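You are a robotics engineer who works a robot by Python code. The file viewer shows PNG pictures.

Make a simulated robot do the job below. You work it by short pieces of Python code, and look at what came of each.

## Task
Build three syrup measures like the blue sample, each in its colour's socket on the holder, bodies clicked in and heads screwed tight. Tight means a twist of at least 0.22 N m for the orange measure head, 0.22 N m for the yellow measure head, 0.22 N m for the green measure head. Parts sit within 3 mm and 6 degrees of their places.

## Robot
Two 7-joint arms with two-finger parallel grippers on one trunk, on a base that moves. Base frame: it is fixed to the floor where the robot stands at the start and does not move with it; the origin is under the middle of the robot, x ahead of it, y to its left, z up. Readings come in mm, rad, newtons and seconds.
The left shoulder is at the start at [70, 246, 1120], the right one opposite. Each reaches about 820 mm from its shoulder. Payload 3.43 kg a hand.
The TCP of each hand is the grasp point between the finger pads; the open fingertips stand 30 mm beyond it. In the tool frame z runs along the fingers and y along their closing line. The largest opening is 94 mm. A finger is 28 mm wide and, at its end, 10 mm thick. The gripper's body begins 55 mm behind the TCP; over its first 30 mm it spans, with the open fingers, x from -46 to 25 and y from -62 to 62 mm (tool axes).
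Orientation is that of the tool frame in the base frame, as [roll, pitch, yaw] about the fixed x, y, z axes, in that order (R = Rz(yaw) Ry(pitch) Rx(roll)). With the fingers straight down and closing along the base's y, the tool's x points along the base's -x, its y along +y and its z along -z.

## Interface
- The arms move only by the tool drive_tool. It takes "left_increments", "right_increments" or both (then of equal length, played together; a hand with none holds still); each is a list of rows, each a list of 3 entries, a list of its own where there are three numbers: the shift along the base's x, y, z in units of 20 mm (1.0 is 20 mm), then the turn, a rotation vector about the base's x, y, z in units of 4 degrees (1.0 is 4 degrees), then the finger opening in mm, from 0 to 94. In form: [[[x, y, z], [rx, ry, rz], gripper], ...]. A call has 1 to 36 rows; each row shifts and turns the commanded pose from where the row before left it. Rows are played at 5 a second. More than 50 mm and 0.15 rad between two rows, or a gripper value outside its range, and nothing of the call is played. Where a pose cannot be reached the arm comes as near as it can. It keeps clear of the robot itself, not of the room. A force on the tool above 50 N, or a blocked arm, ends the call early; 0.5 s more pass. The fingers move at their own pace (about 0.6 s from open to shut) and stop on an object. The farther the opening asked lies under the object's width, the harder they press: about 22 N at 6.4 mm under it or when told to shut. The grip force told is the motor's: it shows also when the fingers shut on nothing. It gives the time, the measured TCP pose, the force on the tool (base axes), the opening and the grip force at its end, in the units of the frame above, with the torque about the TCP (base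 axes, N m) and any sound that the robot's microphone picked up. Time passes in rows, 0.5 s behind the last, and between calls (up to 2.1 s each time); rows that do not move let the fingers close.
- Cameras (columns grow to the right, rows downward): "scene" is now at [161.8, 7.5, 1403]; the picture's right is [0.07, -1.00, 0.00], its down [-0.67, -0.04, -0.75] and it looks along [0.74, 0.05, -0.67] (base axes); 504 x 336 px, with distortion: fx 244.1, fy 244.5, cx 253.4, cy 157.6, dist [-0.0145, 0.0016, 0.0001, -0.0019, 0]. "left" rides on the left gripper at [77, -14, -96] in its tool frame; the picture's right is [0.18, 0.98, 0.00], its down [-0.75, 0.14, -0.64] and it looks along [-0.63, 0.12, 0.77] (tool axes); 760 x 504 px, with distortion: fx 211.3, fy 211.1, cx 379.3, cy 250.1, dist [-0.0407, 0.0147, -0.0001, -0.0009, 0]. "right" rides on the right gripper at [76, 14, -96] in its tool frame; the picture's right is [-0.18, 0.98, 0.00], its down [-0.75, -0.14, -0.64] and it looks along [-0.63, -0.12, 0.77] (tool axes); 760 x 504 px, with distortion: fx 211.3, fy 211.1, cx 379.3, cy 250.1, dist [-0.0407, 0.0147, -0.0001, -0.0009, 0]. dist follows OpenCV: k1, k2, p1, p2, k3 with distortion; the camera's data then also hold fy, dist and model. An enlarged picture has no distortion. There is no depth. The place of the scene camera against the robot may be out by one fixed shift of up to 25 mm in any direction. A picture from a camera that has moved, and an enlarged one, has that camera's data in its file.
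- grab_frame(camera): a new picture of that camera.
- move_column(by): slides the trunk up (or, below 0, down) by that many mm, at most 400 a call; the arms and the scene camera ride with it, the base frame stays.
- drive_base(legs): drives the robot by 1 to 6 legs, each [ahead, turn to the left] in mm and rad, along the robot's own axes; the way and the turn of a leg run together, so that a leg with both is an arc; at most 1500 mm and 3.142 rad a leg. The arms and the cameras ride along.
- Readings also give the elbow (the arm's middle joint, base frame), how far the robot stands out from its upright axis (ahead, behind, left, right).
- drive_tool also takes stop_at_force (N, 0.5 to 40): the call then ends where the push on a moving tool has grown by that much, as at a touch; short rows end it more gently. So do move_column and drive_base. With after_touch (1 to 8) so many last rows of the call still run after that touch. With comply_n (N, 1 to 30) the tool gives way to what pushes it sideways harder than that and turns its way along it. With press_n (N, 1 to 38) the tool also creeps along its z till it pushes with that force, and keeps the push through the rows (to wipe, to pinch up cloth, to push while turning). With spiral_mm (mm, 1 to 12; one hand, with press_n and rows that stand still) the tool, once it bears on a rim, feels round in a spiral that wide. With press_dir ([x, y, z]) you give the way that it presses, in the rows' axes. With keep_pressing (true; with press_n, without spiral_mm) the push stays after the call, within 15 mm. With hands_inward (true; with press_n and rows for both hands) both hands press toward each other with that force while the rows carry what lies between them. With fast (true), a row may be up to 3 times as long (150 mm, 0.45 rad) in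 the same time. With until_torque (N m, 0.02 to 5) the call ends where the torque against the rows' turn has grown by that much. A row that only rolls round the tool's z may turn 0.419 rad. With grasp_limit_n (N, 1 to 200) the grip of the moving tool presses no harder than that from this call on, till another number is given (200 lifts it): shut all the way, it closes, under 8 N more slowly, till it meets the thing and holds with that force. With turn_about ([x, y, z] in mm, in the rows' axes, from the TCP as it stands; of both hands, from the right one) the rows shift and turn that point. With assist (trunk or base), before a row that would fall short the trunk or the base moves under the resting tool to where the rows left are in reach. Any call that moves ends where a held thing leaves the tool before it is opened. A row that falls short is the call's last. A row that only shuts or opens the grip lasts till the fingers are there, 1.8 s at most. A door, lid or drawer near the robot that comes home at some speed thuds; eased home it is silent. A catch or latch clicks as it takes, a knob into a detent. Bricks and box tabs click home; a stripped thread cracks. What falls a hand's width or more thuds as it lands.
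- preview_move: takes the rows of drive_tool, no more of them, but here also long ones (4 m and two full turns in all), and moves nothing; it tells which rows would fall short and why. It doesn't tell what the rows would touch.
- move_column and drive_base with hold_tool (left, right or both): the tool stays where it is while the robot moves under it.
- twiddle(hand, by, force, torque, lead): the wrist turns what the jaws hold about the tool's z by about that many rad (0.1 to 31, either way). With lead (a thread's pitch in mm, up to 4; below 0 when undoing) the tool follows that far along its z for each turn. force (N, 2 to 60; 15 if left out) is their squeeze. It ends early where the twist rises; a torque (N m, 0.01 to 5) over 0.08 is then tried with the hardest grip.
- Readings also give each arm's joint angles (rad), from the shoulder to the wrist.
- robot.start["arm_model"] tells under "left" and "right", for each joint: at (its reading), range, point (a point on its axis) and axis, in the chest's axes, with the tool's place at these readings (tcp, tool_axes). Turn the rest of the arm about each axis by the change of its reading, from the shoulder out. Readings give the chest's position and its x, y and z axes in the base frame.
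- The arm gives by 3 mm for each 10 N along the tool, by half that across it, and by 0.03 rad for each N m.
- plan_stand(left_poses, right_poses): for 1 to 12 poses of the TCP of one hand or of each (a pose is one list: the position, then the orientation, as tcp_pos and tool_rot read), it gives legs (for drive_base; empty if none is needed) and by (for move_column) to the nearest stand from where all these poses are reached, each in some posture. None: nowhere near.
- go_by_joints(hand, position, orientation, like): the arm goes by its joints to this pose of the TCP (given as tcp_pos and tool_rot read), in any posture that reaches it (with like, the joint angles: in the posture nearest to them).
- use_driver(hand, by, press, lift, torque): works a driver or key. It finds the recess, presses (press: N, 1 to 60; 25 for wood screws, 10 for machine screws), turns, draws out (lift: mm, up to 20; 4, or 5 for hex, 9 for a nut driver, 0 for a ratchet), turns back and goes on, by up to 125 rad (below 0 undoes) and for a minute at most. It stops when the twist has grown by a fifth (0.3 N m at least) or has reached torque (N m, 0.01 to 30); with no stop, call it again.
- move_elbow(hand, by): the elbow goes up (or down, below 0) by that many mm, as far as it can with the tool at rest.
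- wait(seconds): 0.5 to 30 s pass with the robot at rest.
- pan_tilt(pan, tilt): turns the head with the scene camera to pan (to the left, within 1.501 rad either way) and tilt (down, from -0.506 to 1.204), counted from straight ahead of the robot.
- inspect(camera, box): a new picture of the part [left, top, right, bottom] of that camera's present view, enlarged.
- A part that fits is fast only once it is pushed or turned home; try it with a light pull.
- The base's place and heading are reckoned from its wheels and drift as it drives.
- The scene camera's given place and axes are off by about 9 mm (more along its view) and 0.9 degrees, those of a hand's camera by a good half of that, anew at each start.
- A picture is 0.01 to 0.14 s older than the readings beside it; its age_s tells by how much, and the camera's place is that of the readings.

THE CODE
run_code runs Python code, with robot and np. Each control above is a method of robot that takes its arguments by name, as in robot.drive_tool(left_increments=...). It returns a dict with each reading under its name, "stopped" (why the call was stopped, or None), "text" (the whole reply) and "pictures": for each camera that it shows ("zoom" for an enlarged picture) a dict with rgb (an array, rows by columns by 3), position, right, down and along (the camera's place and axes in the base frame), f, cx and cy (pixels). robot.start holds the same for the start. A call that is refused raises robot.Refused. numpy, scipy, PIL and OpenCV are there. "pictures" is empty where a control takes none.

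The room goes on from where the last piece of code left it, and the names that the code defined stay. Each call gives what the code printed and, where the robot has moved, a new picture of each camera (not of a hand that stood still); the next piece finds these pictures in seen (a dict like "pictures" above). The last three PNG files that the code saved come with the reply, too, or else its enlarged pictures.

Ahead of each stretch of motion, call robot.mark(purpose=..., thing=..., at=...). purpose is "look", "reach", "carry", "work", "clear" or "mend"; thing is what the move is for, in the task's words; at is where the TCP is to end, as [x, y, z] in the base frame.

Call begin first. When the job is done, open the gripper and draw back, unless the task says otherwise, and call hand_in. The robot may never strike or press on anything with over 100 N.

Request:
begin()

```text
The code runs in /workdir/runs/start0.
clock: 0.0
left_tcp_pos: [460.5, 362.9, 1049.3]
left_tool_rot: [3.141, 0.0, 3.141]
left_ft_force: [-0.7, -0.3, -0.5]
left_torque: [-0.01, 0.0, -0.02]
left_finger_gap: 93.8
left_finger_force: 0.1
left_joint angles: [2.808, -0.11, -0.407, 1.847, 0.602, -1.223, -0.157]
left_elbow: [191.7, 224.1, 1385.5]
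right_tcp_pos: [359.3, -4.5, 1091.2]
right_tool_rot: [-3.141, -0.001, 3.141]
right_ft_force: [-0.3, 0.5, -0.7]
right_torque: [-0.01, -0.03, -0.01]
right_finger_gap: 94.1
right_finger_force: 0.1
right_joint angles: [2.96, 0.024, 0.768, 1.916, 0.209, -1.316, 1.197]
right_elbow: [146.4, -233.5, 1402.9]
trunk travel left (down, up): [-700.0, 140.0]
robot x, y, heading: [1.9, 2.1, 0.001]
stands out: [511.0, 272.0, 425.0, 314.0]
chest position: [0.2, -0.5, 1120.5]
chest axes: [[1.0, 0.0, -0.0001], [0.0, 1.0, -0.0001], [0.0001, 0.0001, 1.0]]
head pan, tilt: [0.066, 0.73]
at 0 s; pictures: scene, right, left
```

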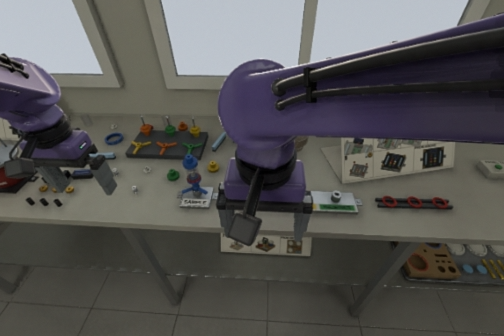

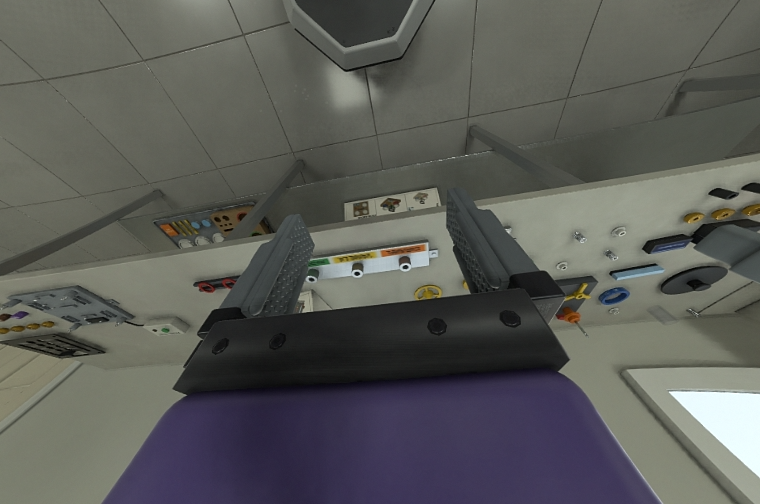

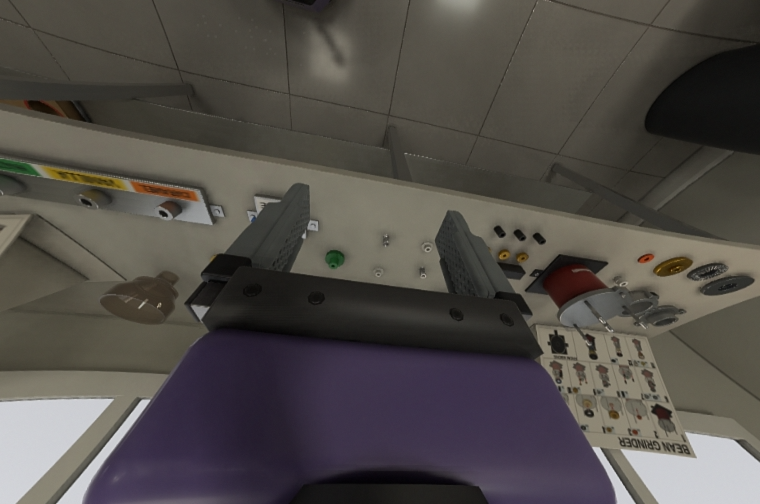

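```python
import numpy as np, cv2
from PIL import Image
print(robot.start.keys())
for k,v in robot.start['pictures'].items():
    print(k,{a:(b if a!='rgb' else b.shape) for a,b in v.items()})
def save(p,name):
    Image.fromarray(p['rgb']).save(name)
r=robot.inspect(camera='scene',box=[115,105,235,215]); z1=r['pictures']['zoom']; save(z1,'a.png'); print(r['text'])
print({a:(b if a!='rgb' else b.shape) for a,b in z1.items()})
r=robot.inspect(camera='right',box=[290,220,450,320]); z2=r['pictures']['zoom']; save(z2,'b.png')
r=robot.inspect(camera='left',box=[0,140,380,340]); z3=r['pictures']['zoom']; save(z3,'c.png')
print(robot.start['arm_model'])
```

```text
dict_keys(['stopped', 'text', 'clock', 'left_tcp_pos', 'left_tool_rot', 'left_ft_force', 'left_torque', 'left_finger_gap', 'left_finger_force', 'left_joint angles', 'left_elbow', 'right_tcp_pos', 'right_tool_rot', 'right_ft_force', 'right_torque', 'right_finger_gap', 'right_finger_force', 'right_joint angles', 'right_elbow', 'trunk travel left (down, up)', 'robot x, y, heading', 'stands out', 'chest position', 'chest axes', 'head pan, tilt', 'pictures', 'arm_model'])
scene {'position': array([ 161.8,    7.5, 1403. ]), 'right': array([ 6.610e-02, -9.978e-01,  1.000e-04]), 'down': array([-0.6651, -0.0441, -0.7454]), 'along': array([ 0.7438,  0.0492, -0.6666]), 'f': 244.1, 'cx': 253.4, 'cy': 157.6, 'fy': 244.5, 'dist': array([-0.0145,  0.0016,  0.0001, -0.0019,  0.    ]), 'model': 'radial', 'age_s': 0.026, 'rgb': (336, 504, 3)}
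right {'position': array([ 281.8,   10.3, 1185.4]), 'right': array([ 1.831e-01,  9.831e-01, -4.000e-04]), 'down': array([ 0.7546, -0.1403,  0.641 ]), 'along': array([ 0.6301, -0.1177, -0.7675]), 'f': 211.3, 'cx': 379.3, 'cy': 250.1, 'fy': 211.1, 'dist': array([-0.0407,  0.0147, -0.0001, -0.0009,  0.    ]), 'model': 'radial', 'age_s': 0.028, 'rgb': (504, 760, 3)}
left {'position': array([ 384.9,  347.7, 1147.6]), 'right': array([-1.830e-01,  9.831e-01, -2.000e-04]), 'down': array([0.7539, 0.1404, 0.6418]), 'along': array([ 0.631 ,  0.1173, -0.7669]), 'f': 211.3, 'cx': 379.3, 'cy': 250.1, 'fy': 211.1, 'dist': array([-0.0407,  0.0147, -0.0001, -0.0009,  0.    ]), 'model': 'radial', 'age_s': 0.024, 'rgb': (504, 760, 3)}
3.01 times; it has an f, cx and cy of its own
{'position': array([ 161.8,    7.5, 1403. ]), 'right': array([ 6.610e-02, -9.978e-01,  1.000e-04]), 'down': array([-0.6651, -0.0441, -0.7454]), 'along': array([ 0.7438,  0.0492, -0.6666]), 'f': 735.5, 'cx': 488.5, 'cy': 158.6, 'age_s': 0.026, 'rgb': (332, 504, 3)}
{'left': {'at': [2.80771, -0.11013, -0.40719, 1.84621, 0.60127, -1.22313, -0.15656], 'range': [[-1.15192, 2.96706], [-0.40143, 2.56563], [-2.56563, 2.56563], [0.03491, 2.51327], [-2.86234, 2.86234], [-2.86234, 2.86234], [-3.00197, 3.00197]], 'point': [[69.9, 177.0, 0.1], [69.9, 246.2, 0.1], [98.2, 236.6, 81.7], [190.3, 226.0, 264.3], [288.1, 269.8, 234.9], [460.9, 362.8, 120.1], [461.0, 362.8, 65.1]], 'axis': [[0.0, -1.0, -0.0001], [-0.9448, 0.0, 0.3276], [-0.3256, 0.11, -0.9391], [-0.3411, 0.9126, 0.2252], [-0.7601, -0.4088, 0.5051], [0.1343, -0.8556, 0.5], [-0.0005, -0.0003, 1.0]], 'slides': [False, False, False, False, False, False, False], 'tcp': [461.0, 362.8, -69.9], 'tool_axes': [[-1.0, 0.0004, -0.0005], [0.0004, 1.0, 0.0003], [0.0005, 0.0003, -1.0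]]}, 'right': {'at': [2.96008, 0.02426, 0.76847, 1.91637, 0.20926, -1.31528, 1.1973], 'range': [[-1.15192, 2.96706], [-0.40143, 2.56563], [-2.56563, 2.56563], [0.03491, 2.51327], [-2.86234, 2.86234], [-2.86234, 2.86234], [-3.00197, 3.00197]], 'point': [[69.9, -177.2, 0.1], [69.9, -246.4, 0.1], [85.5, -248.5, 85.5], [143.2, -232.8, 281.4], [220.3, -155.7, 260.7], [358.4, -5.1, 160.7], [358.4, -5.1, 105.7]], 'axis': [[0.0, -1.0, -0.0001], [0.9836, 0.0, -0.1804], [0.1804, -0.0244, 0.9833], [-0.6804, 0.7188, 0.1426], [0.6072, 0.662, -0.4394], [0.8063, -0.316, -0.5001], [0.0002, 0.0002, -1.0]], 'slides': [False, False, False, False, False, False, False], 'tcp': [358.5, -5.1, -29.3], 'tool_axes': [[-1.0, 0.0001, -0.0002], [0.0001, 1.0, 0.0002], [0.0002, 0.0002, -1.0]]}}
at 0 s; pictures: a.png, b.png, c.png
```

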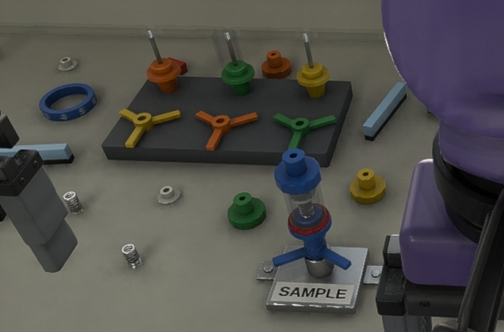

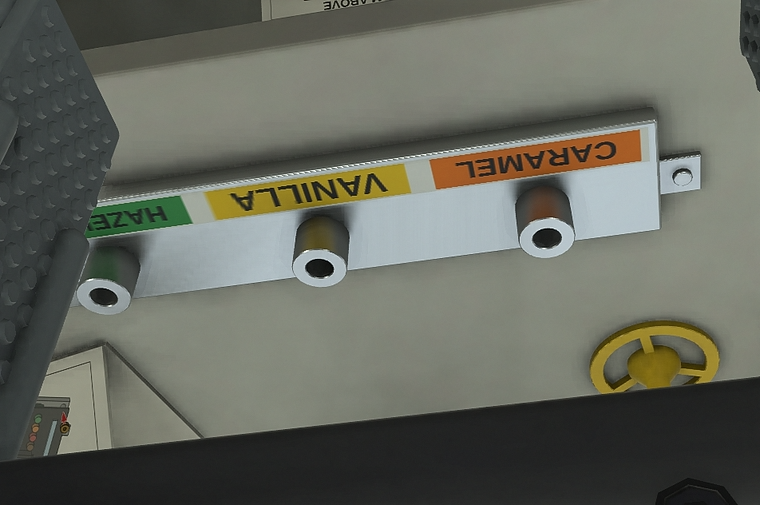

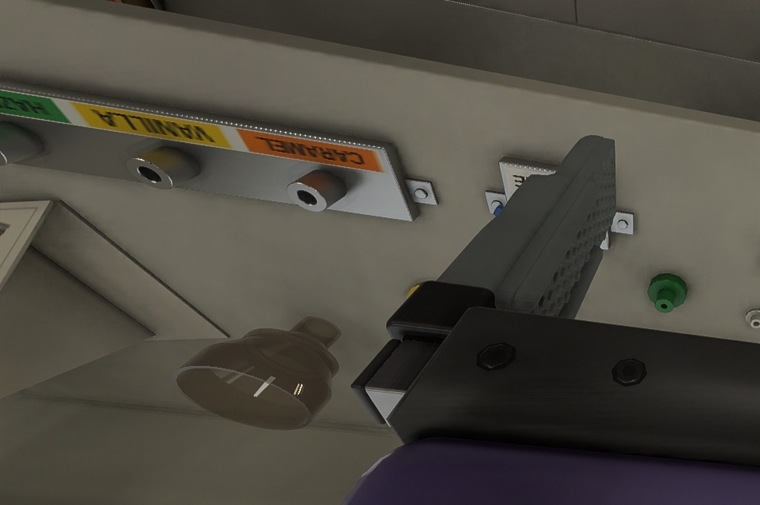

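```python
def zoom(cam,box,name=None,scale=2):
    r=robot.inspect(camera=cam,box=box); z=r['pictures']['zoom']
    if name:
        im=Image.fromarray(z['rgb']); 
        if scale!=1: im=im.resize((int(im.width*scale),int(im.height*scale)),Image.BICUBIC)
        im.save(name)
    return z
zs=zoom('scene',[152,152,236,208],'a.png')
zt=zoom('scene',[128,108,212,164],'b.png')
zu=zoom('scene',[100,150,184,206],'c.png')
```

```text
at 0 s; pictures: a.png, b.png, c.png
```

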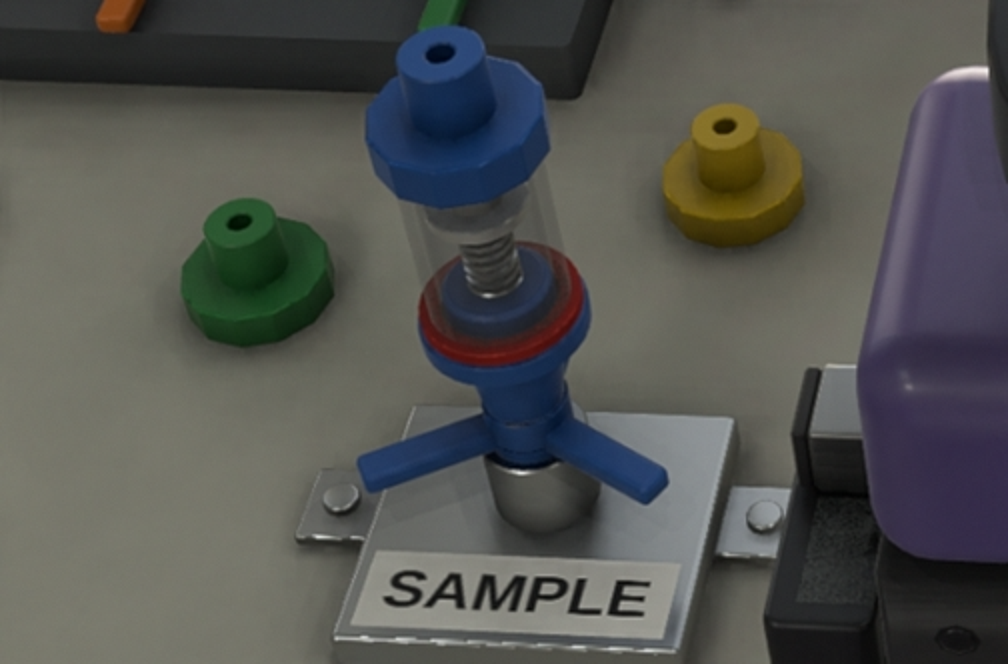

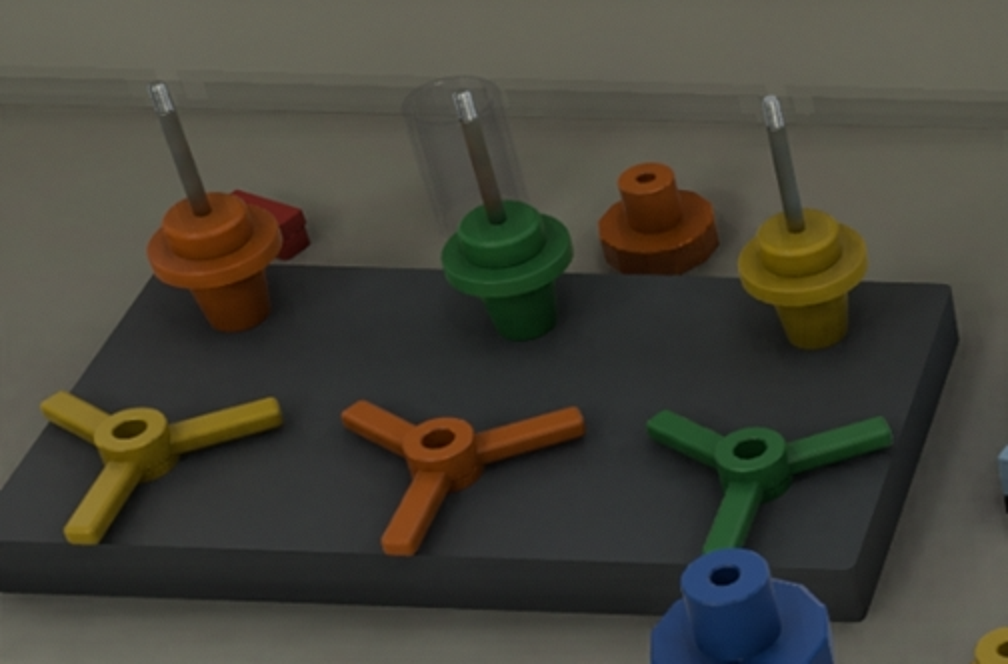

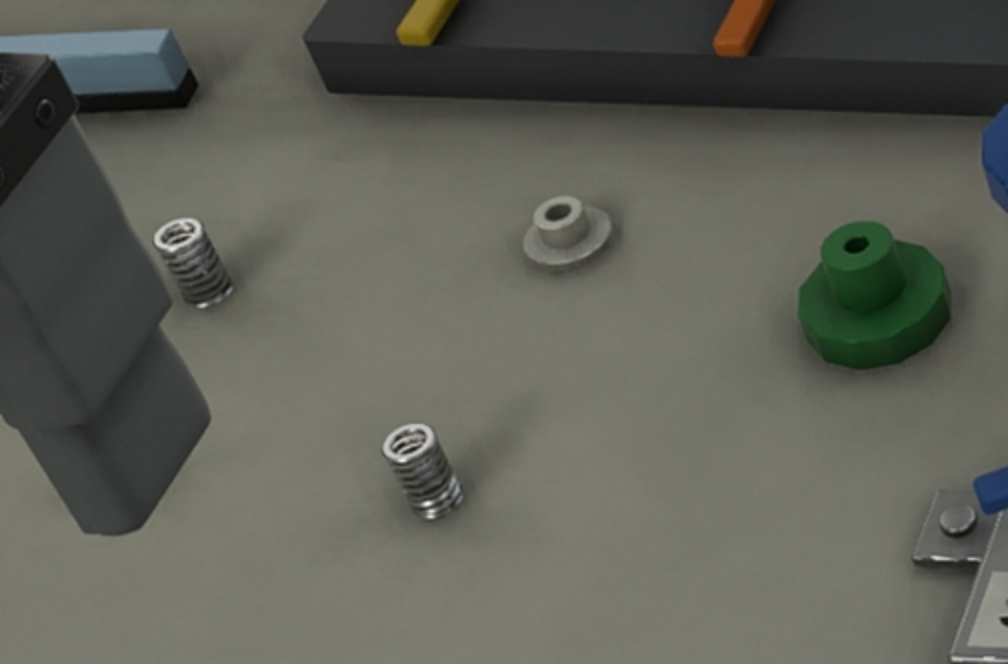

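```python
z=zoom('scene',[215,210,320,280],'a.png')
z=zoom('scene',[315,110,465,210],'b.png')
z=zoom('right',[335,175,445,235],'c.png',1.5)
```

```text
at 0 s; pictures: a.png, b.png, c.png
```

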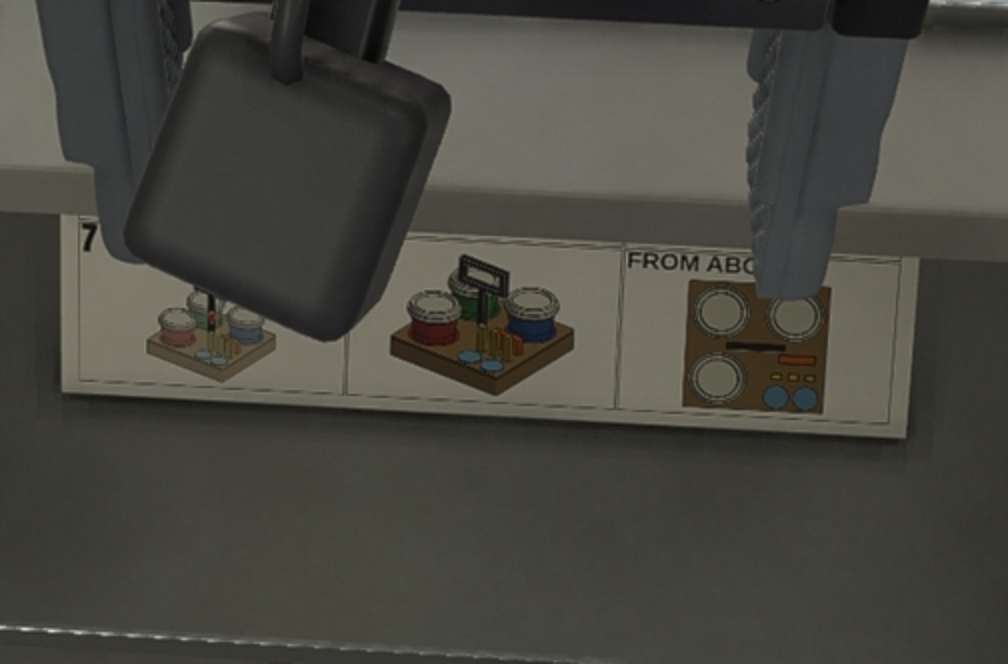

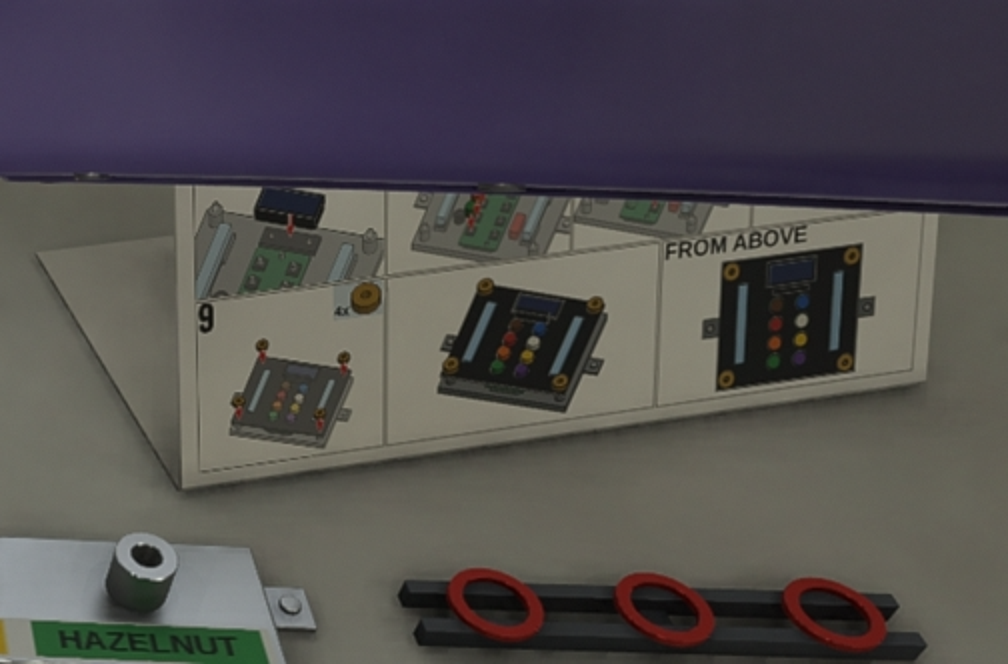

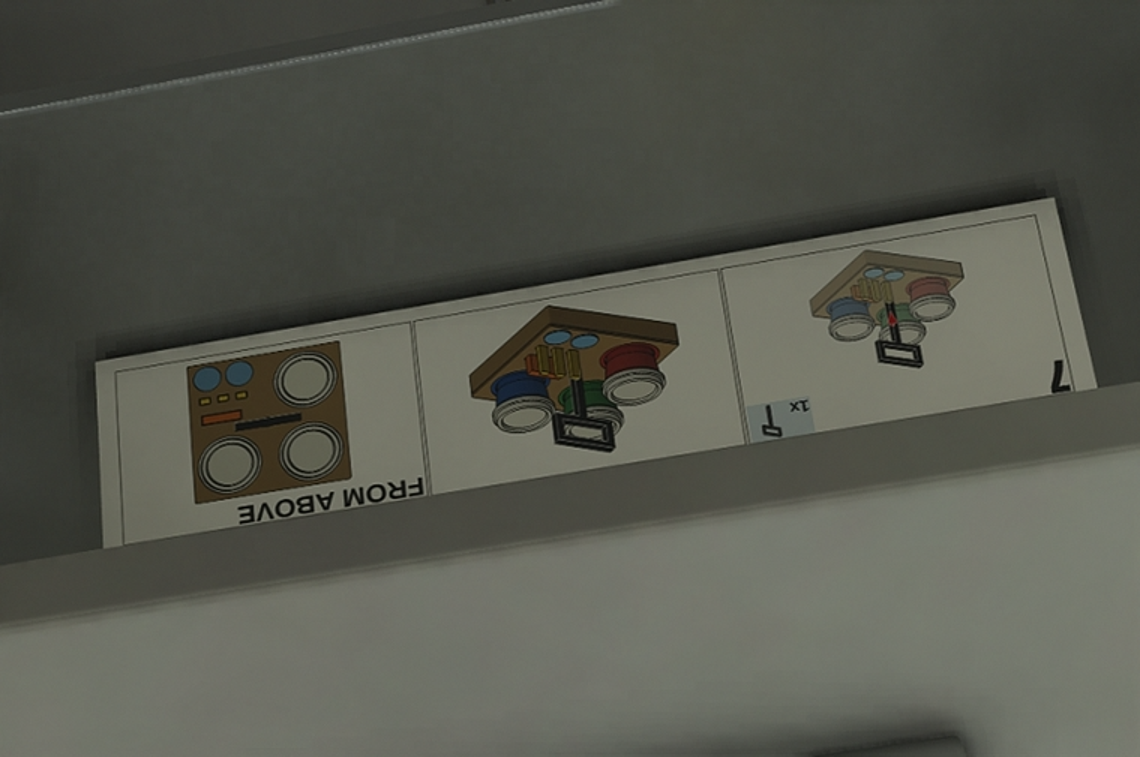

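```python
z=zoom('scene',[0,100,168,212],'a.png')
z=zoom('left',[290,190,560,330],'b.png',1.5)
z=zoom('right',[500,170,760,343],'c.png',1.5)
```

```text
at 0 s; pictures: a.png, b.png, c.png
```

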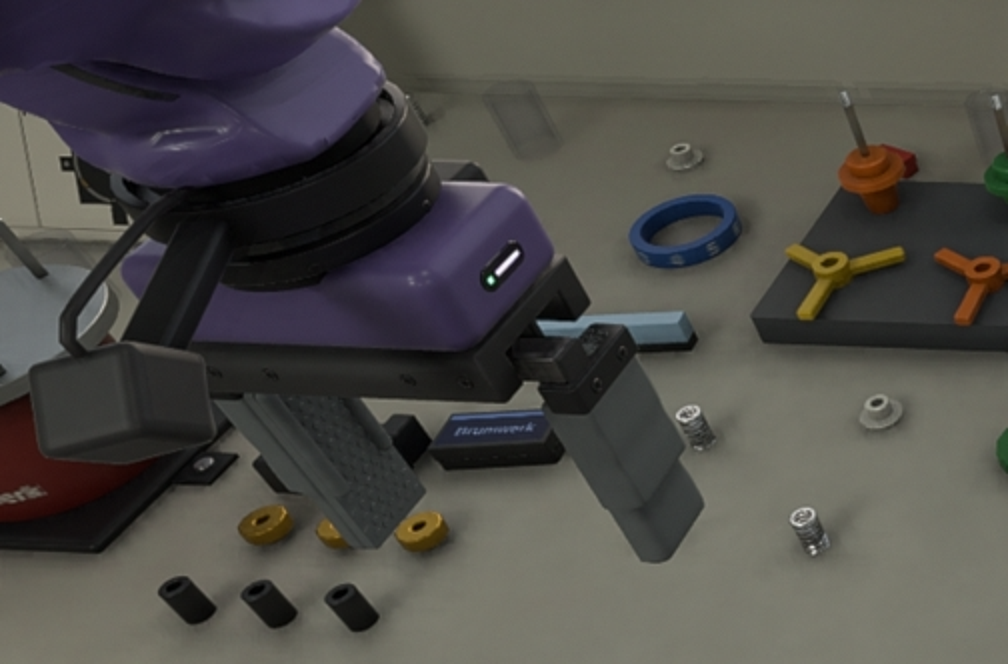

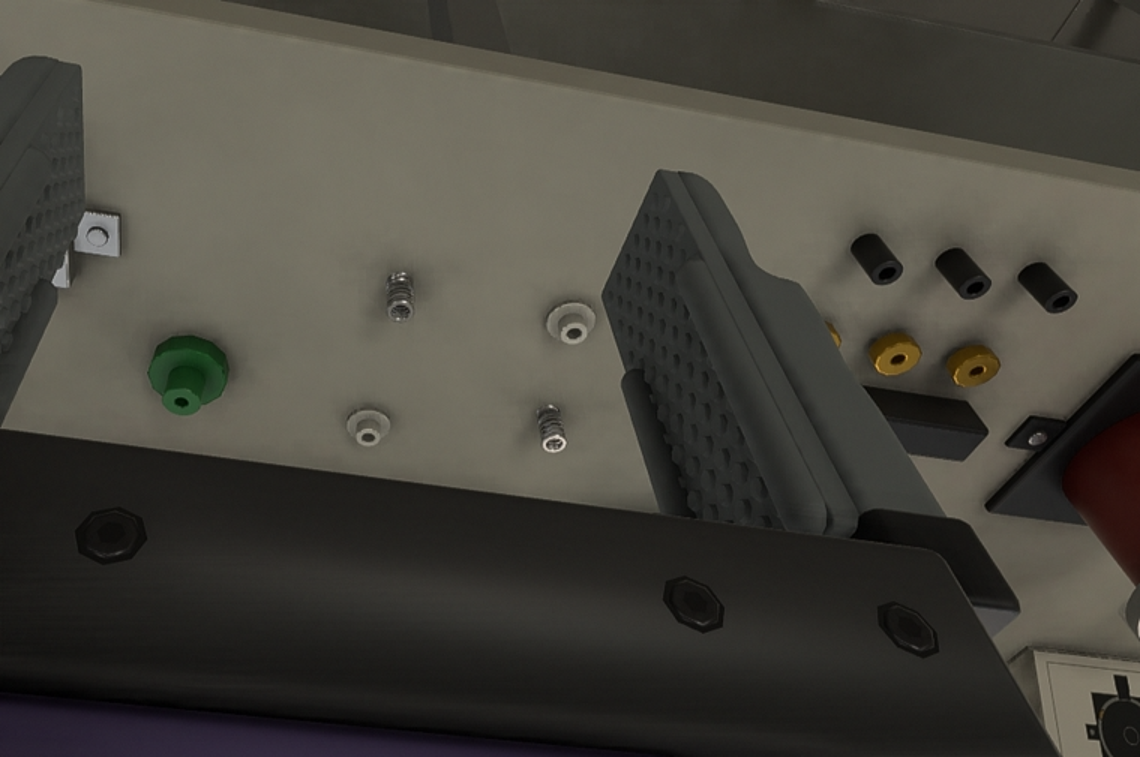

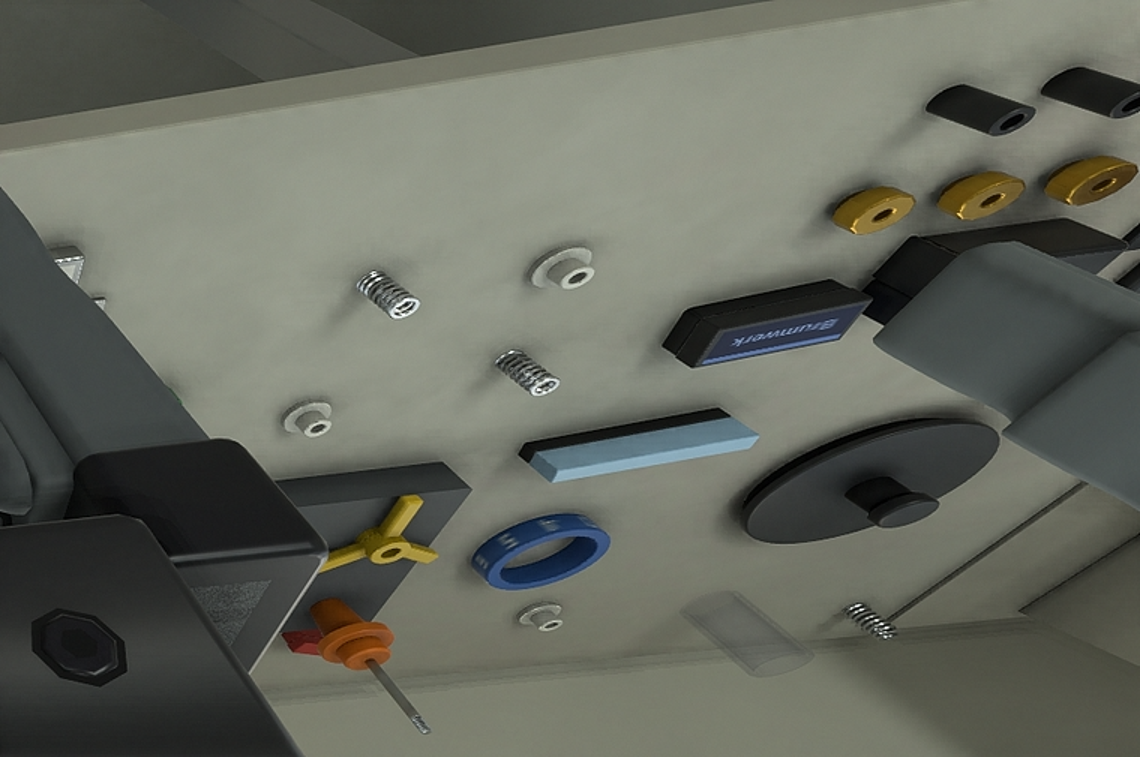

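```python
from scipy.spatial.transform import Rotation as Rot
from scipy.optimize import least_squares
np.set_printoptions(precision=1,suppress=True,linewidth=160)
def camR(p): 
    R=np.stack([p['right'],p['down'],p['along']],1); u,s,vt=np.linalg.svd(R); return u@vt
def ray(p,uv):
    u,v=uv
    if 'dist' in p:
        K=np.array([[p['f'],0,p['cx']],[0,p['fy'],p['cy']],[0,0,1]])
        n=cv2.undistortPointsIter(np.array([[[u,v]]],float),K,np.array(p['dist']),None,None,(3,100,1e-9))[0,0]
    else: n=np.array([(u-p['cx'])/p['f'],(v-p['cy'])/p['f']])
    d=camR(p)@np.array([n[0],n[1],1]); return np.array(p['position'],float),d/np.linalg.norm(d)
def onz(p,uv,z):
    o,d=ray(p,uv); return o+d*(z-o[2])/d[2]
def tri(*obs):
    A=np.zeros((3,3));b=np.zeros(3);rs=[]
    for p,uv in obs:
        o,d=ray(p,uv); M=np.eye(3)-np.outer(d,d);A+=M;b+=M@o;rs.append((o,M))
    X=np.linalg.solve(A,b); return X,[round(float(np.linalg.norm(M@(X-o))),1) for o,M in rs]
def S(uv,s): return ((uv[0]+.5)/s-.5,(uv[1]+.5)/s-.5)
sL=zoom('scene',[0,100,168,212]); lM=zoom('left',[290,190,560,330]); rR=zoom('right',[500,170,760,343])
sR=zoom('scene',[315,110,465,210])
print('spring1 top',tri((zu,S((410,441),2)),(lM,S((401,311),1.5)),(rR,S((404,306),1.5))))
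print('spring2 top',tri((zu,S((179,235),2)),(lM,S((554,443),1.5)),(rR,S((545,385),1.5))))
print('disc1 top',tri((zu,S((558,212),2)),(lM,S((368,437),1.5)),(rR,S((318,428),1.5))))
print('disc2 top',tri((lM,S((573,333),1.5)),(rR,S((578,278),1.5))))
print('disc3 top',tri((sL,S((681,150),2)),(rR,S((549,624),1.5))))
print('green head top',tri((zu,S((856,245),2)),(lM,S((181,402),1.5))))
print('orange rod top',tri((zt,S((159,87),2)),(rR,S((426,731),1.5))))
print('yellow trig top',tri((zt,S((129,429),2)),(rR,S((389,553),1.5))))
print('sock car',tri((z2,(547,238)),(z3,(307,198))))
print('sock van',tri((z2,(319,268)),(z3,(149,174))))
print('sock haz',tri((z2,(103,297)),(sR,S((146,553),2))))
print('bolt',tri((z2,(682,177)),(z3,(421,194))))
print('bolt sample',tri((zs,S((340,497),2)),(z3,(623,224))), tri((zs,S((764,515),2)),(z3,(497,205))))
```

```text
spring1 top (array([638.8, 409.7, 821.4]), [6.7, 3.0, 3.8])
spring2 top (array([715.1, 512.4, 818.3]), [5.1, 2.6, 2.6])
disc1 top (array([739.3, 412.5, 809.4]), [6.4, 3.0, 3.5])
disc2 top (array([644. , 499. , 807.8]), [0.2, 0.2])
disc3 top (array([1031. ,  693.6,  784.4]), [1.6, 1.6])
green head top (array([703. , 309.7, 839.6]), [4.2, 4.2])
orange rod top (array([953.2, 499. , 891.4]), [2.2, 2.2])
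yellow trig top (array([882.1, 508.3, 802.8]), [1.1, 1.1])
sock car (array([636.8,   6.7, 828.5]), [0.9, 0.9])
sock van (array([ 637.4, -111.3,  827.2]), [1.4, 1.4])
sock haz (array([ 603.5, -197.3,  876. ]), [9.6, 9.6])
bolt (array([636.5,  79.4, 798. ]), [0.5, 0.5])
bolt sample (array([627.5, 264.8, 816.6]), [4.5, 4.5]) (array([628.6, 154.1, 815.9]), [5.0, 5.0])
at 0 s; pictures: 015_zoom.png, 016_zoom.png, 017_zoom.png
```

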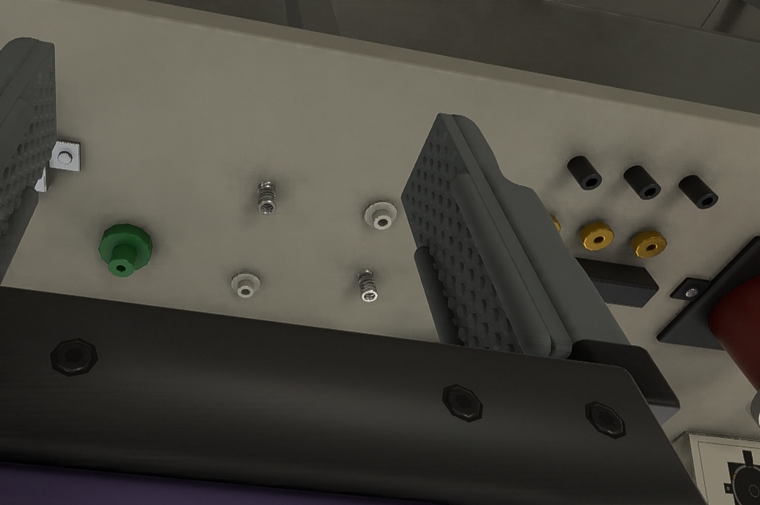

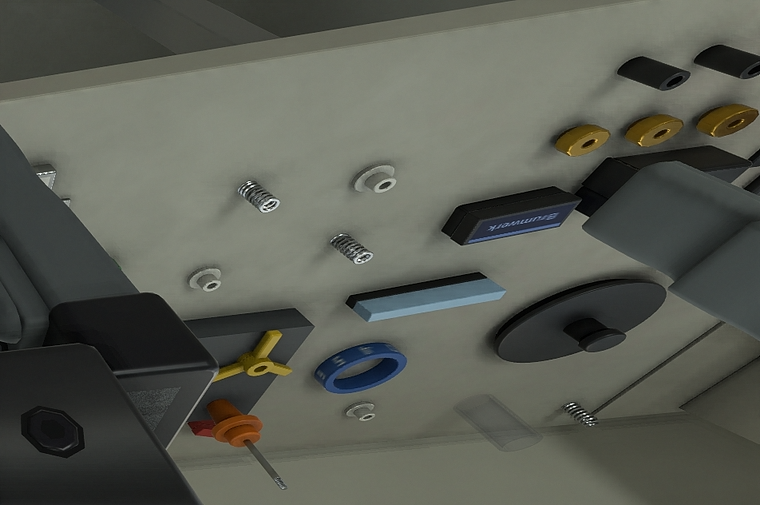

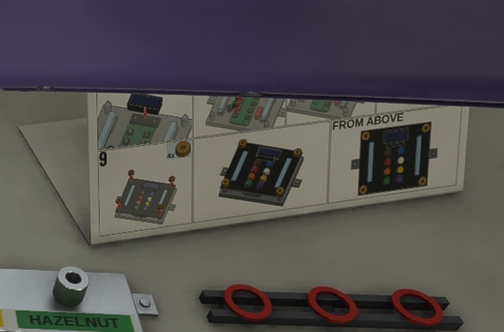

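```python
rB=zoom('right',[200,0,520,212],'a.png',1.5)
lB=zoom('left',[150,0,600,298],'b.png',1.5)
sB=zoom('scene',[100,170,420,336],'c.png',2)
sS=zoom('scene',[215,210,320,280]); rS=zoom('right',[335,175,445,235])
print('sheet corner',tri((sS,S((62,391),2)),(rS,S((1055,198),1.5))),tri((sS,S((906,437),2)),(rS,S((96,362),1.5))))
P0=robot.start['pictures']
for uv in [(100,222),(250,232),(400,241),(500,247)]: print('edge',onz(P0['scene'],uv,795))
```

```text
sheet corner (array([690. , 187.1, 339.2]), [7.6, 7.6]) (array([ 593.9, -170.3,  538.5]), [5.4, 5.4])
edge [532.3 476.5 795. ]
edge [529.3  41.2 795. ]
edge [ 527.4 -369.   795. ]
edge [ 525.1 -634.5  795. ]
at 0 s; pictures: a.png, b.png, c.png
```

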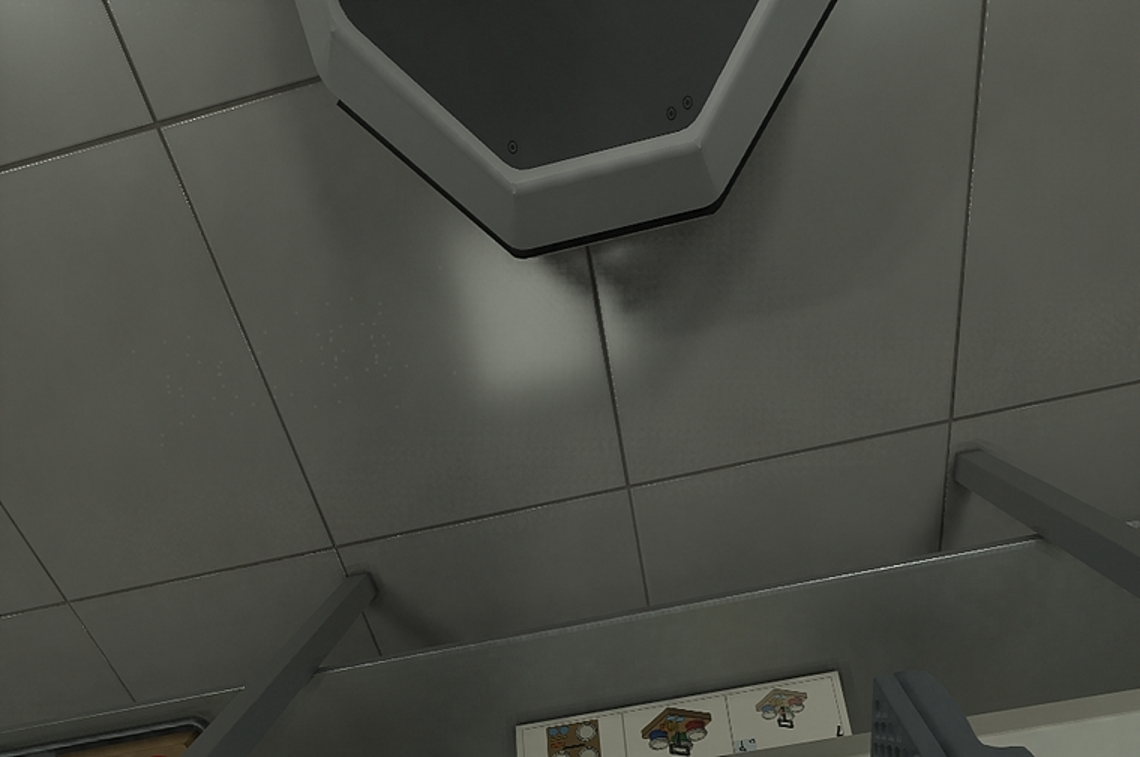

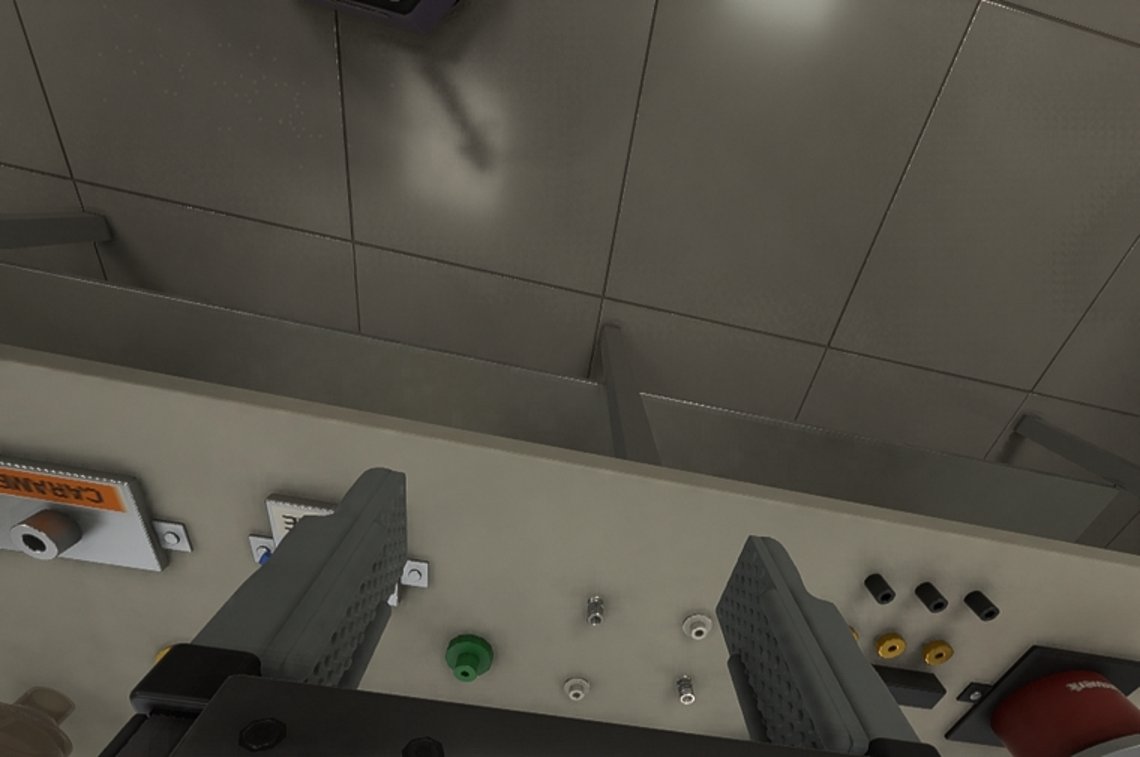

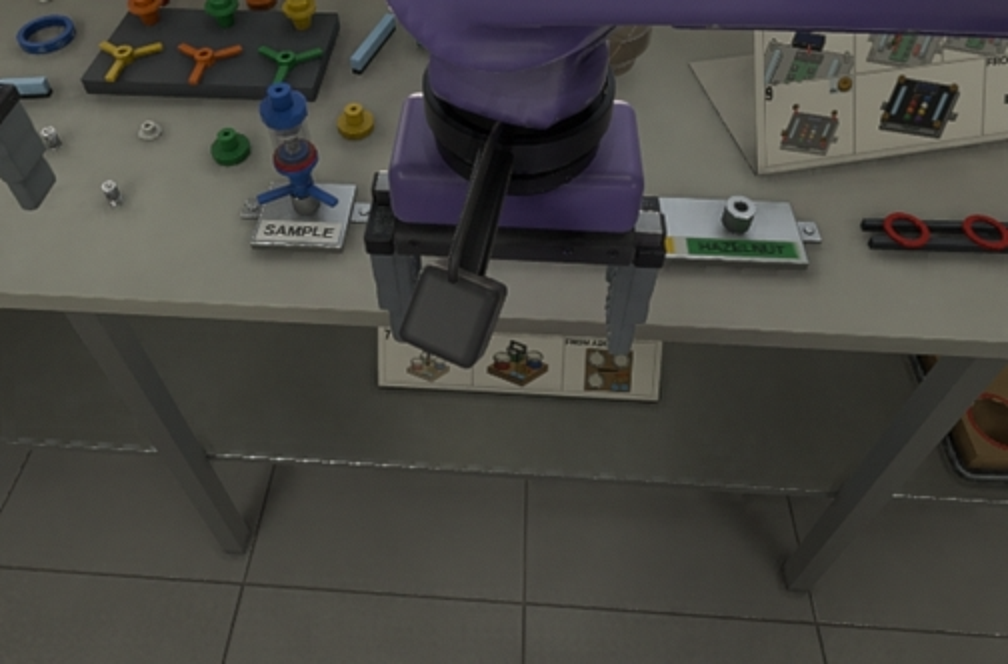

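```python
print('leg feet',onz(rB,S((965,452),1.5),0),onz(rB,S((362,573),1.5),0),onz(lB,S((610,323),1.5),0),onz(lB,S((1023,418),1.5),0))
print('shelf corner',tri((lB,S((597,383),1.5)),(sB,S((208,456),2)),(rB,S((1040,538),1.5))))
for z in (0,30,60,100): print('base',z,onz(rB,S((520,258),1.5),z),onz(rB,S((717,211),1.5),z),onz(rB,S((338,105),1.5),z))
sc=P0['scene']
for n,uv,z in [('trigY',S((129,429),2),828),('trigO',S((437,438),2),828),('trigG',S((750,447),2),828),('rodO',S((159,87),2),910),('rodG',S((463,96),2),910),('rodY',S((770,100),2),910),('headO',S((646,177),2),825),('tube',S((452,100),2),850)]:
    print(n,onz(zt,uv,z))
print('headY',onz(zs,S((724,126),2),825),'headG',onz(zs,S((239,222),2),825))
print('tubeL',onz(sL,S((535,148),2),800),onz(rR,S((712,603),1.5),795),'spring3',onz(rR,S((857,612),1.5),795),'disc3',onz(rR,S((541,614),1.5),795))
for uv in [(495,604),(663,608),(835,612)]: print('ring',onz(sR,S(uv,2),808))
print(onz(sR,S((146,553),2),828))
```

```text
leg feet [550.  429.9   0. ] [ 547.7 -475.7    0. ] [553.1 438.7   0. ] [ 563.7 1343.3    0. ]
shelf corner (array([584.4, 412.4, 317.1]), [1.3, 6.1, 6.4])
base 0 [ 235.3 -128.6    0. ] [237.4 114.4   0. ] [  73.5 -291.5    0. ]
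base 30 [ 236.5 -125.1   30. ] [238.6 111.7  30. ] [  78.8 -283.9   30. ]
base 60 [ 237.6 -121.6   60. ] [239.7 109.1  60. ] [  84.1 -276.2   60. ]
base 100 [ 239.2 -116.9  100. ] [241.2 105.6 100. ] [  91.1 -266.1  100. ]
trigY [850.6 487.6 828. ]
trigO [852.6 388.4 828. ]
trigG [854.7 288.3 828. ]
rodO [922.1 482.  910. ]
rodG [923.3 384.  910. ]
rodY [927.4 286.6 910. ]
headO [1006.5  366.   825. ]
tube [1013.2  432.8  850. ]
headY [771.1 190.1 825. ] headG [722.7 319.2 825. ]
tubeL [1002.5  786.1  800. ] [1004.9  779.5  795. ] spring3 [1037.8  893.9  795. ] disc3 [997.5 662.5 795. ]
ring [ 653.3 -377.9  808. ]
ring [ 656.1 -454.9  808. ]
ring [ 659.  -533.3  808. ]
[ 656.3 -214.1  828. ]
at 0 s; pictures: none, as the robot has not moved
```

```python
import pickle
from scipy.spatial.transform import Slerp
ST={'r':robot.start}
def upd(r):
    if 'left_tcp_pos' in r: ST['r']=r
    return r
def pos(h): return np.array(ST['r'][h+'_tcp_pos'],float)
def rotm(h): return Rot.from_euler('xyz',ST['r'][h+'_tool_rot']).as_matrix()
def gap(h): return ST['r'][h+'_finger_gap']
def down(yaw_deg=0,tilt_deg=0):
    # fingers down, hand "forward" (-tool x) at heading yaw; tilt leans the fingertips forward
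    return (Rot.from_euler('z',yaw_deg,degrees=True)*Rot.from_euler('y',-tilt_deg,degrees=True)*Rot.from_euler('xyz',[np.pi,0,np.pi])).as_matrix()
GR={'left':94.,'right':94.}
def mkrows(h,wps,R=None,g=None,vmax=38,blend=25,rspan=(0,1),gspan=(0,1),n=None,p0=None,R0=None,hold=0):
    p0=pos(h) if p0 is None else p0; R0=rotm(h) if R0 is None else R0
    pts=[p0]+[np.array(w,float) for w in wps]
    poly=[pts[0]]
    for i in range(1,len(pts)-1):
        a,b,c=pts[i-1],pts[i],pts[i+1]
        la,lc=np.linalg.norm(a-b),np.linalg.norm(c-b)
        d1=min(blend,la*.5);d2=min(blend,lc*.5)
        q0=b+(a-b)/max(la,1e-9)*d1;q2=b+(c-b)/max(lc,1e-9)*d2
        for t in np.linspace(0,1,15): poly.append((1-t)**2*q0+2*t*(1-t)*b+t*t*q2)
    poly.append(pts[-1]); poly=np.array(poly)
    s=np.r_[0,np.cumsum(np.linalg.norm(np.diff(poly,axis=0),axis=1)+1e-9)]; L=s[-1]
    R1=R0 if R is None else R
    rv=Rot.from_matrix(R1@R0.T).as_rotvec(); ang=np.linalg.norm(rv)
    def prof(t,a=.3):
        t=np.clip(t,0,1); v=1/(1-a)
        return np.where(t<a,v*t*t/(2*a),np.where(t>1-a,1-v*(1-t)**2/(2*a),v*(t-a/2)))
    if n is None: n=int(max(2,np.ceil(L*1.43/vmax),np.ceil(ang*1.43/0.14/(rspan[1]-rspan[0])),np.ceil(np.sqrt(L)/2.2)))
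    t=np.arange(n+1)/n; u=prof(t)
    P=np.stack([np.interp(u*L,s,poly[:,k]) for k in range(3)],1)
    w=prof((t-rspan[0])/(rspan[1]-rspan[0]))
    g0=GR[h]; g1=g0 if g is None else g
    rows=[]
    for i in range(n):
        gi=g1 if t[i+1]>=gspan[0] else g0
        rows.append([((P[i+1]-P[i])/20).tolist(),(np.degrees(rv*(w[i+1]-w[i]))/4).tolist(),float(gi)])
    for i in range(hold): rows.append([[0,0,0],[0,0,0],float(g1)])
    return rows
def show(r,hs=('left','right')):
    for h in hs:
        e=np.degrees(Rot.from_matrix(Rot.from_euler('xyz',r[h+'_tool_rot']).as_matrix()@down().T).as_euler('xyz'))
        print(h,'p',np.array(r[h+'_tcp_pos']),'e',np.round(e,2).tolist(),'F',r[h+'_ft_force'],'T',r[h+'_torque'],'gap',r[h+'_finger_gap'],r[h+'_finger_force'],'q',np.round(r[h+'_joint angles'],2).tolist())
    print('t',r['clock'],'stopped',r['stopped'],{k:v for k,v in r.items() if k not in robot.start})
def play(h,rows,quiet=False,**kw):
    r=upd(robot.drive_tool(**{h+'_increments':rows},**kw)); GR[h]=rows[-1][2]
    if not quiet: show(r,(h,))
    return r
def prev(h,rows): 
    print(robot.preview_move(**{h+'_increments':rows})['text'])
rows=mkrows('right',[[470,-290,1080]],down(-63))
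print(len(rows)); prev('right',rows)
# keep start zooms for calibration
START=dict(zs=zs,zt=zt,zu=zu,z2=z2,z3=z3,sL=sL,lM=lM,rR=rR,sR=sR,rB=rB,lB=lB,sB=sB)
```

```text
12
every row is in reach
at 0 s; pictures: scene
```

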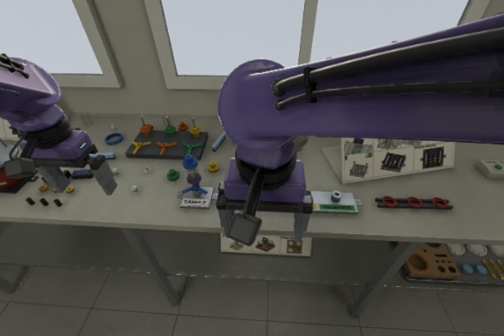

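```python
robot.mark(purpose='reach',thing='red seal ring',at=[470,-290,1080])
r=play('right',rows)
print(r['text'])
for k,v in r['pictures'].items(): print(k,v['position'],v['age_s'])
print(rotm('right').T@(r['pictures']['right']['position']-pos('right')))
```

```text
right p [ 470.3 -291.8 1079.8] e [0.15, 0.17, -62.83] F [-0.2, 0.2, 0.3] T [-0.02, 0.01, 0.03] gap 94.1 0.1 q [2.83, 0.69, 0.38, 1.83, -0.31, -1.58, 2.04]
t 2.9 stopped None {"right joints allow a turn about the tool's z of": [1.92, -6.109]}
clock: 2.9
left_tcp_pos: [460.6, 362.7, 1049.1]
left_tool_rot: [3.141, 0.0, 3.141]
left_ft_force: [-0.6, -0.2, -0.5]
left_torque: [-0.01, 0.0, 0.03]
left_finger_gap: 93.8
left_finger_force: 0.1
left_joint angles: [2.806, -0.11, -0.407, 1.847, 0.6, -1.222, -0.157]
left_elbow: [190.9, 225.9, 1385.2]
right_tcp_pos: [470.3, -291.8, 1079.8]
right_tool_rot: [3.139, -0.003, 2.045]
right_ft_force: [-0.2, 0.2, 0.3]
right_torque: [-0.02, 0.01, 0.03]
right_finger_gap: 94.1
right_finger_force: 0.1
right_joint angles: [2.829, 0.693, 0.384, 1.829, -0.307, -1.576, 2.035]
right_elbow: [166.2, -422.6, 1328.0]
right joints allow a turn about the tool's z of: [1.92, -6.109]
trunk travel left (down, up): [-700.0, 140.0]
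robot x, y, heading: [1.9, 2.1, 0.001]
stands out: [532.0, 272.0, 425.0, 501.0]
chest position: [0.3, -0.8, 1120.7]
chest axes: [[1.0, 0.0, -0.0001], [0.0, 1.0, 0.0002], [0.0001, -0.0002, 1.0]]
head pan, tilt: [0.066, 0.73]
Traceback (most recent call last):
  File "code9", line 6, in <module>
    print(rotm('right').T@(r['pictures']['right']['position']-pos('right')))
                           ~~~~~~~~~~~~~^^^^^^^^^
KeyError: 'right'
at 3 s; pictures: scene, right
```

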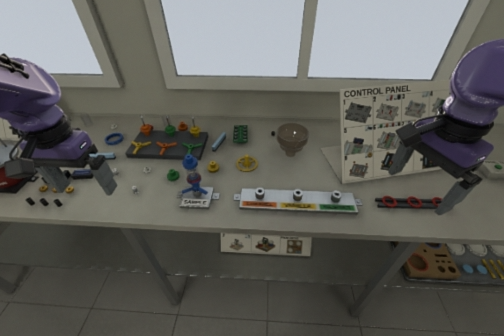

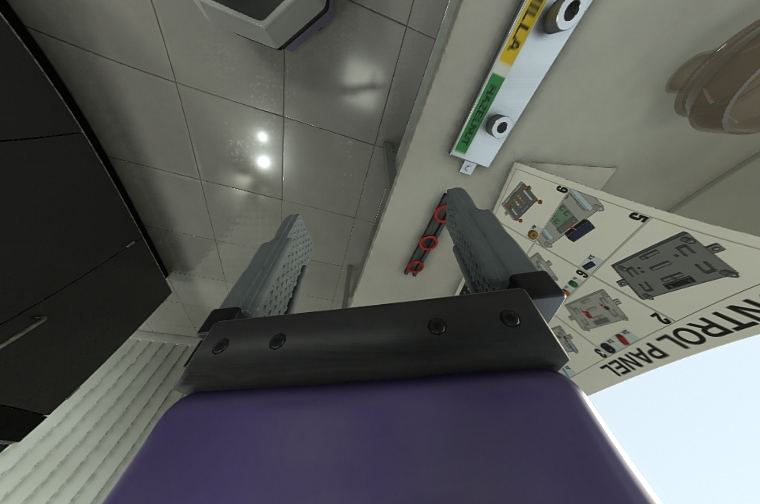

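```python
s1=dict(seen)
print(rotm('right').T@(seen['right']['position']-pos('right')))
sA=zoom('scene',[190,100,350,206],'a.png')
sH=zoom('scene',[230,160,365,225],'b.png')
sC=zoom('scene',[50,95,190,188],'c.png')
```

```text
[ 78.1  15.2 -94. ]
at 3 s; pictures: a.png, b.png, c.png
```

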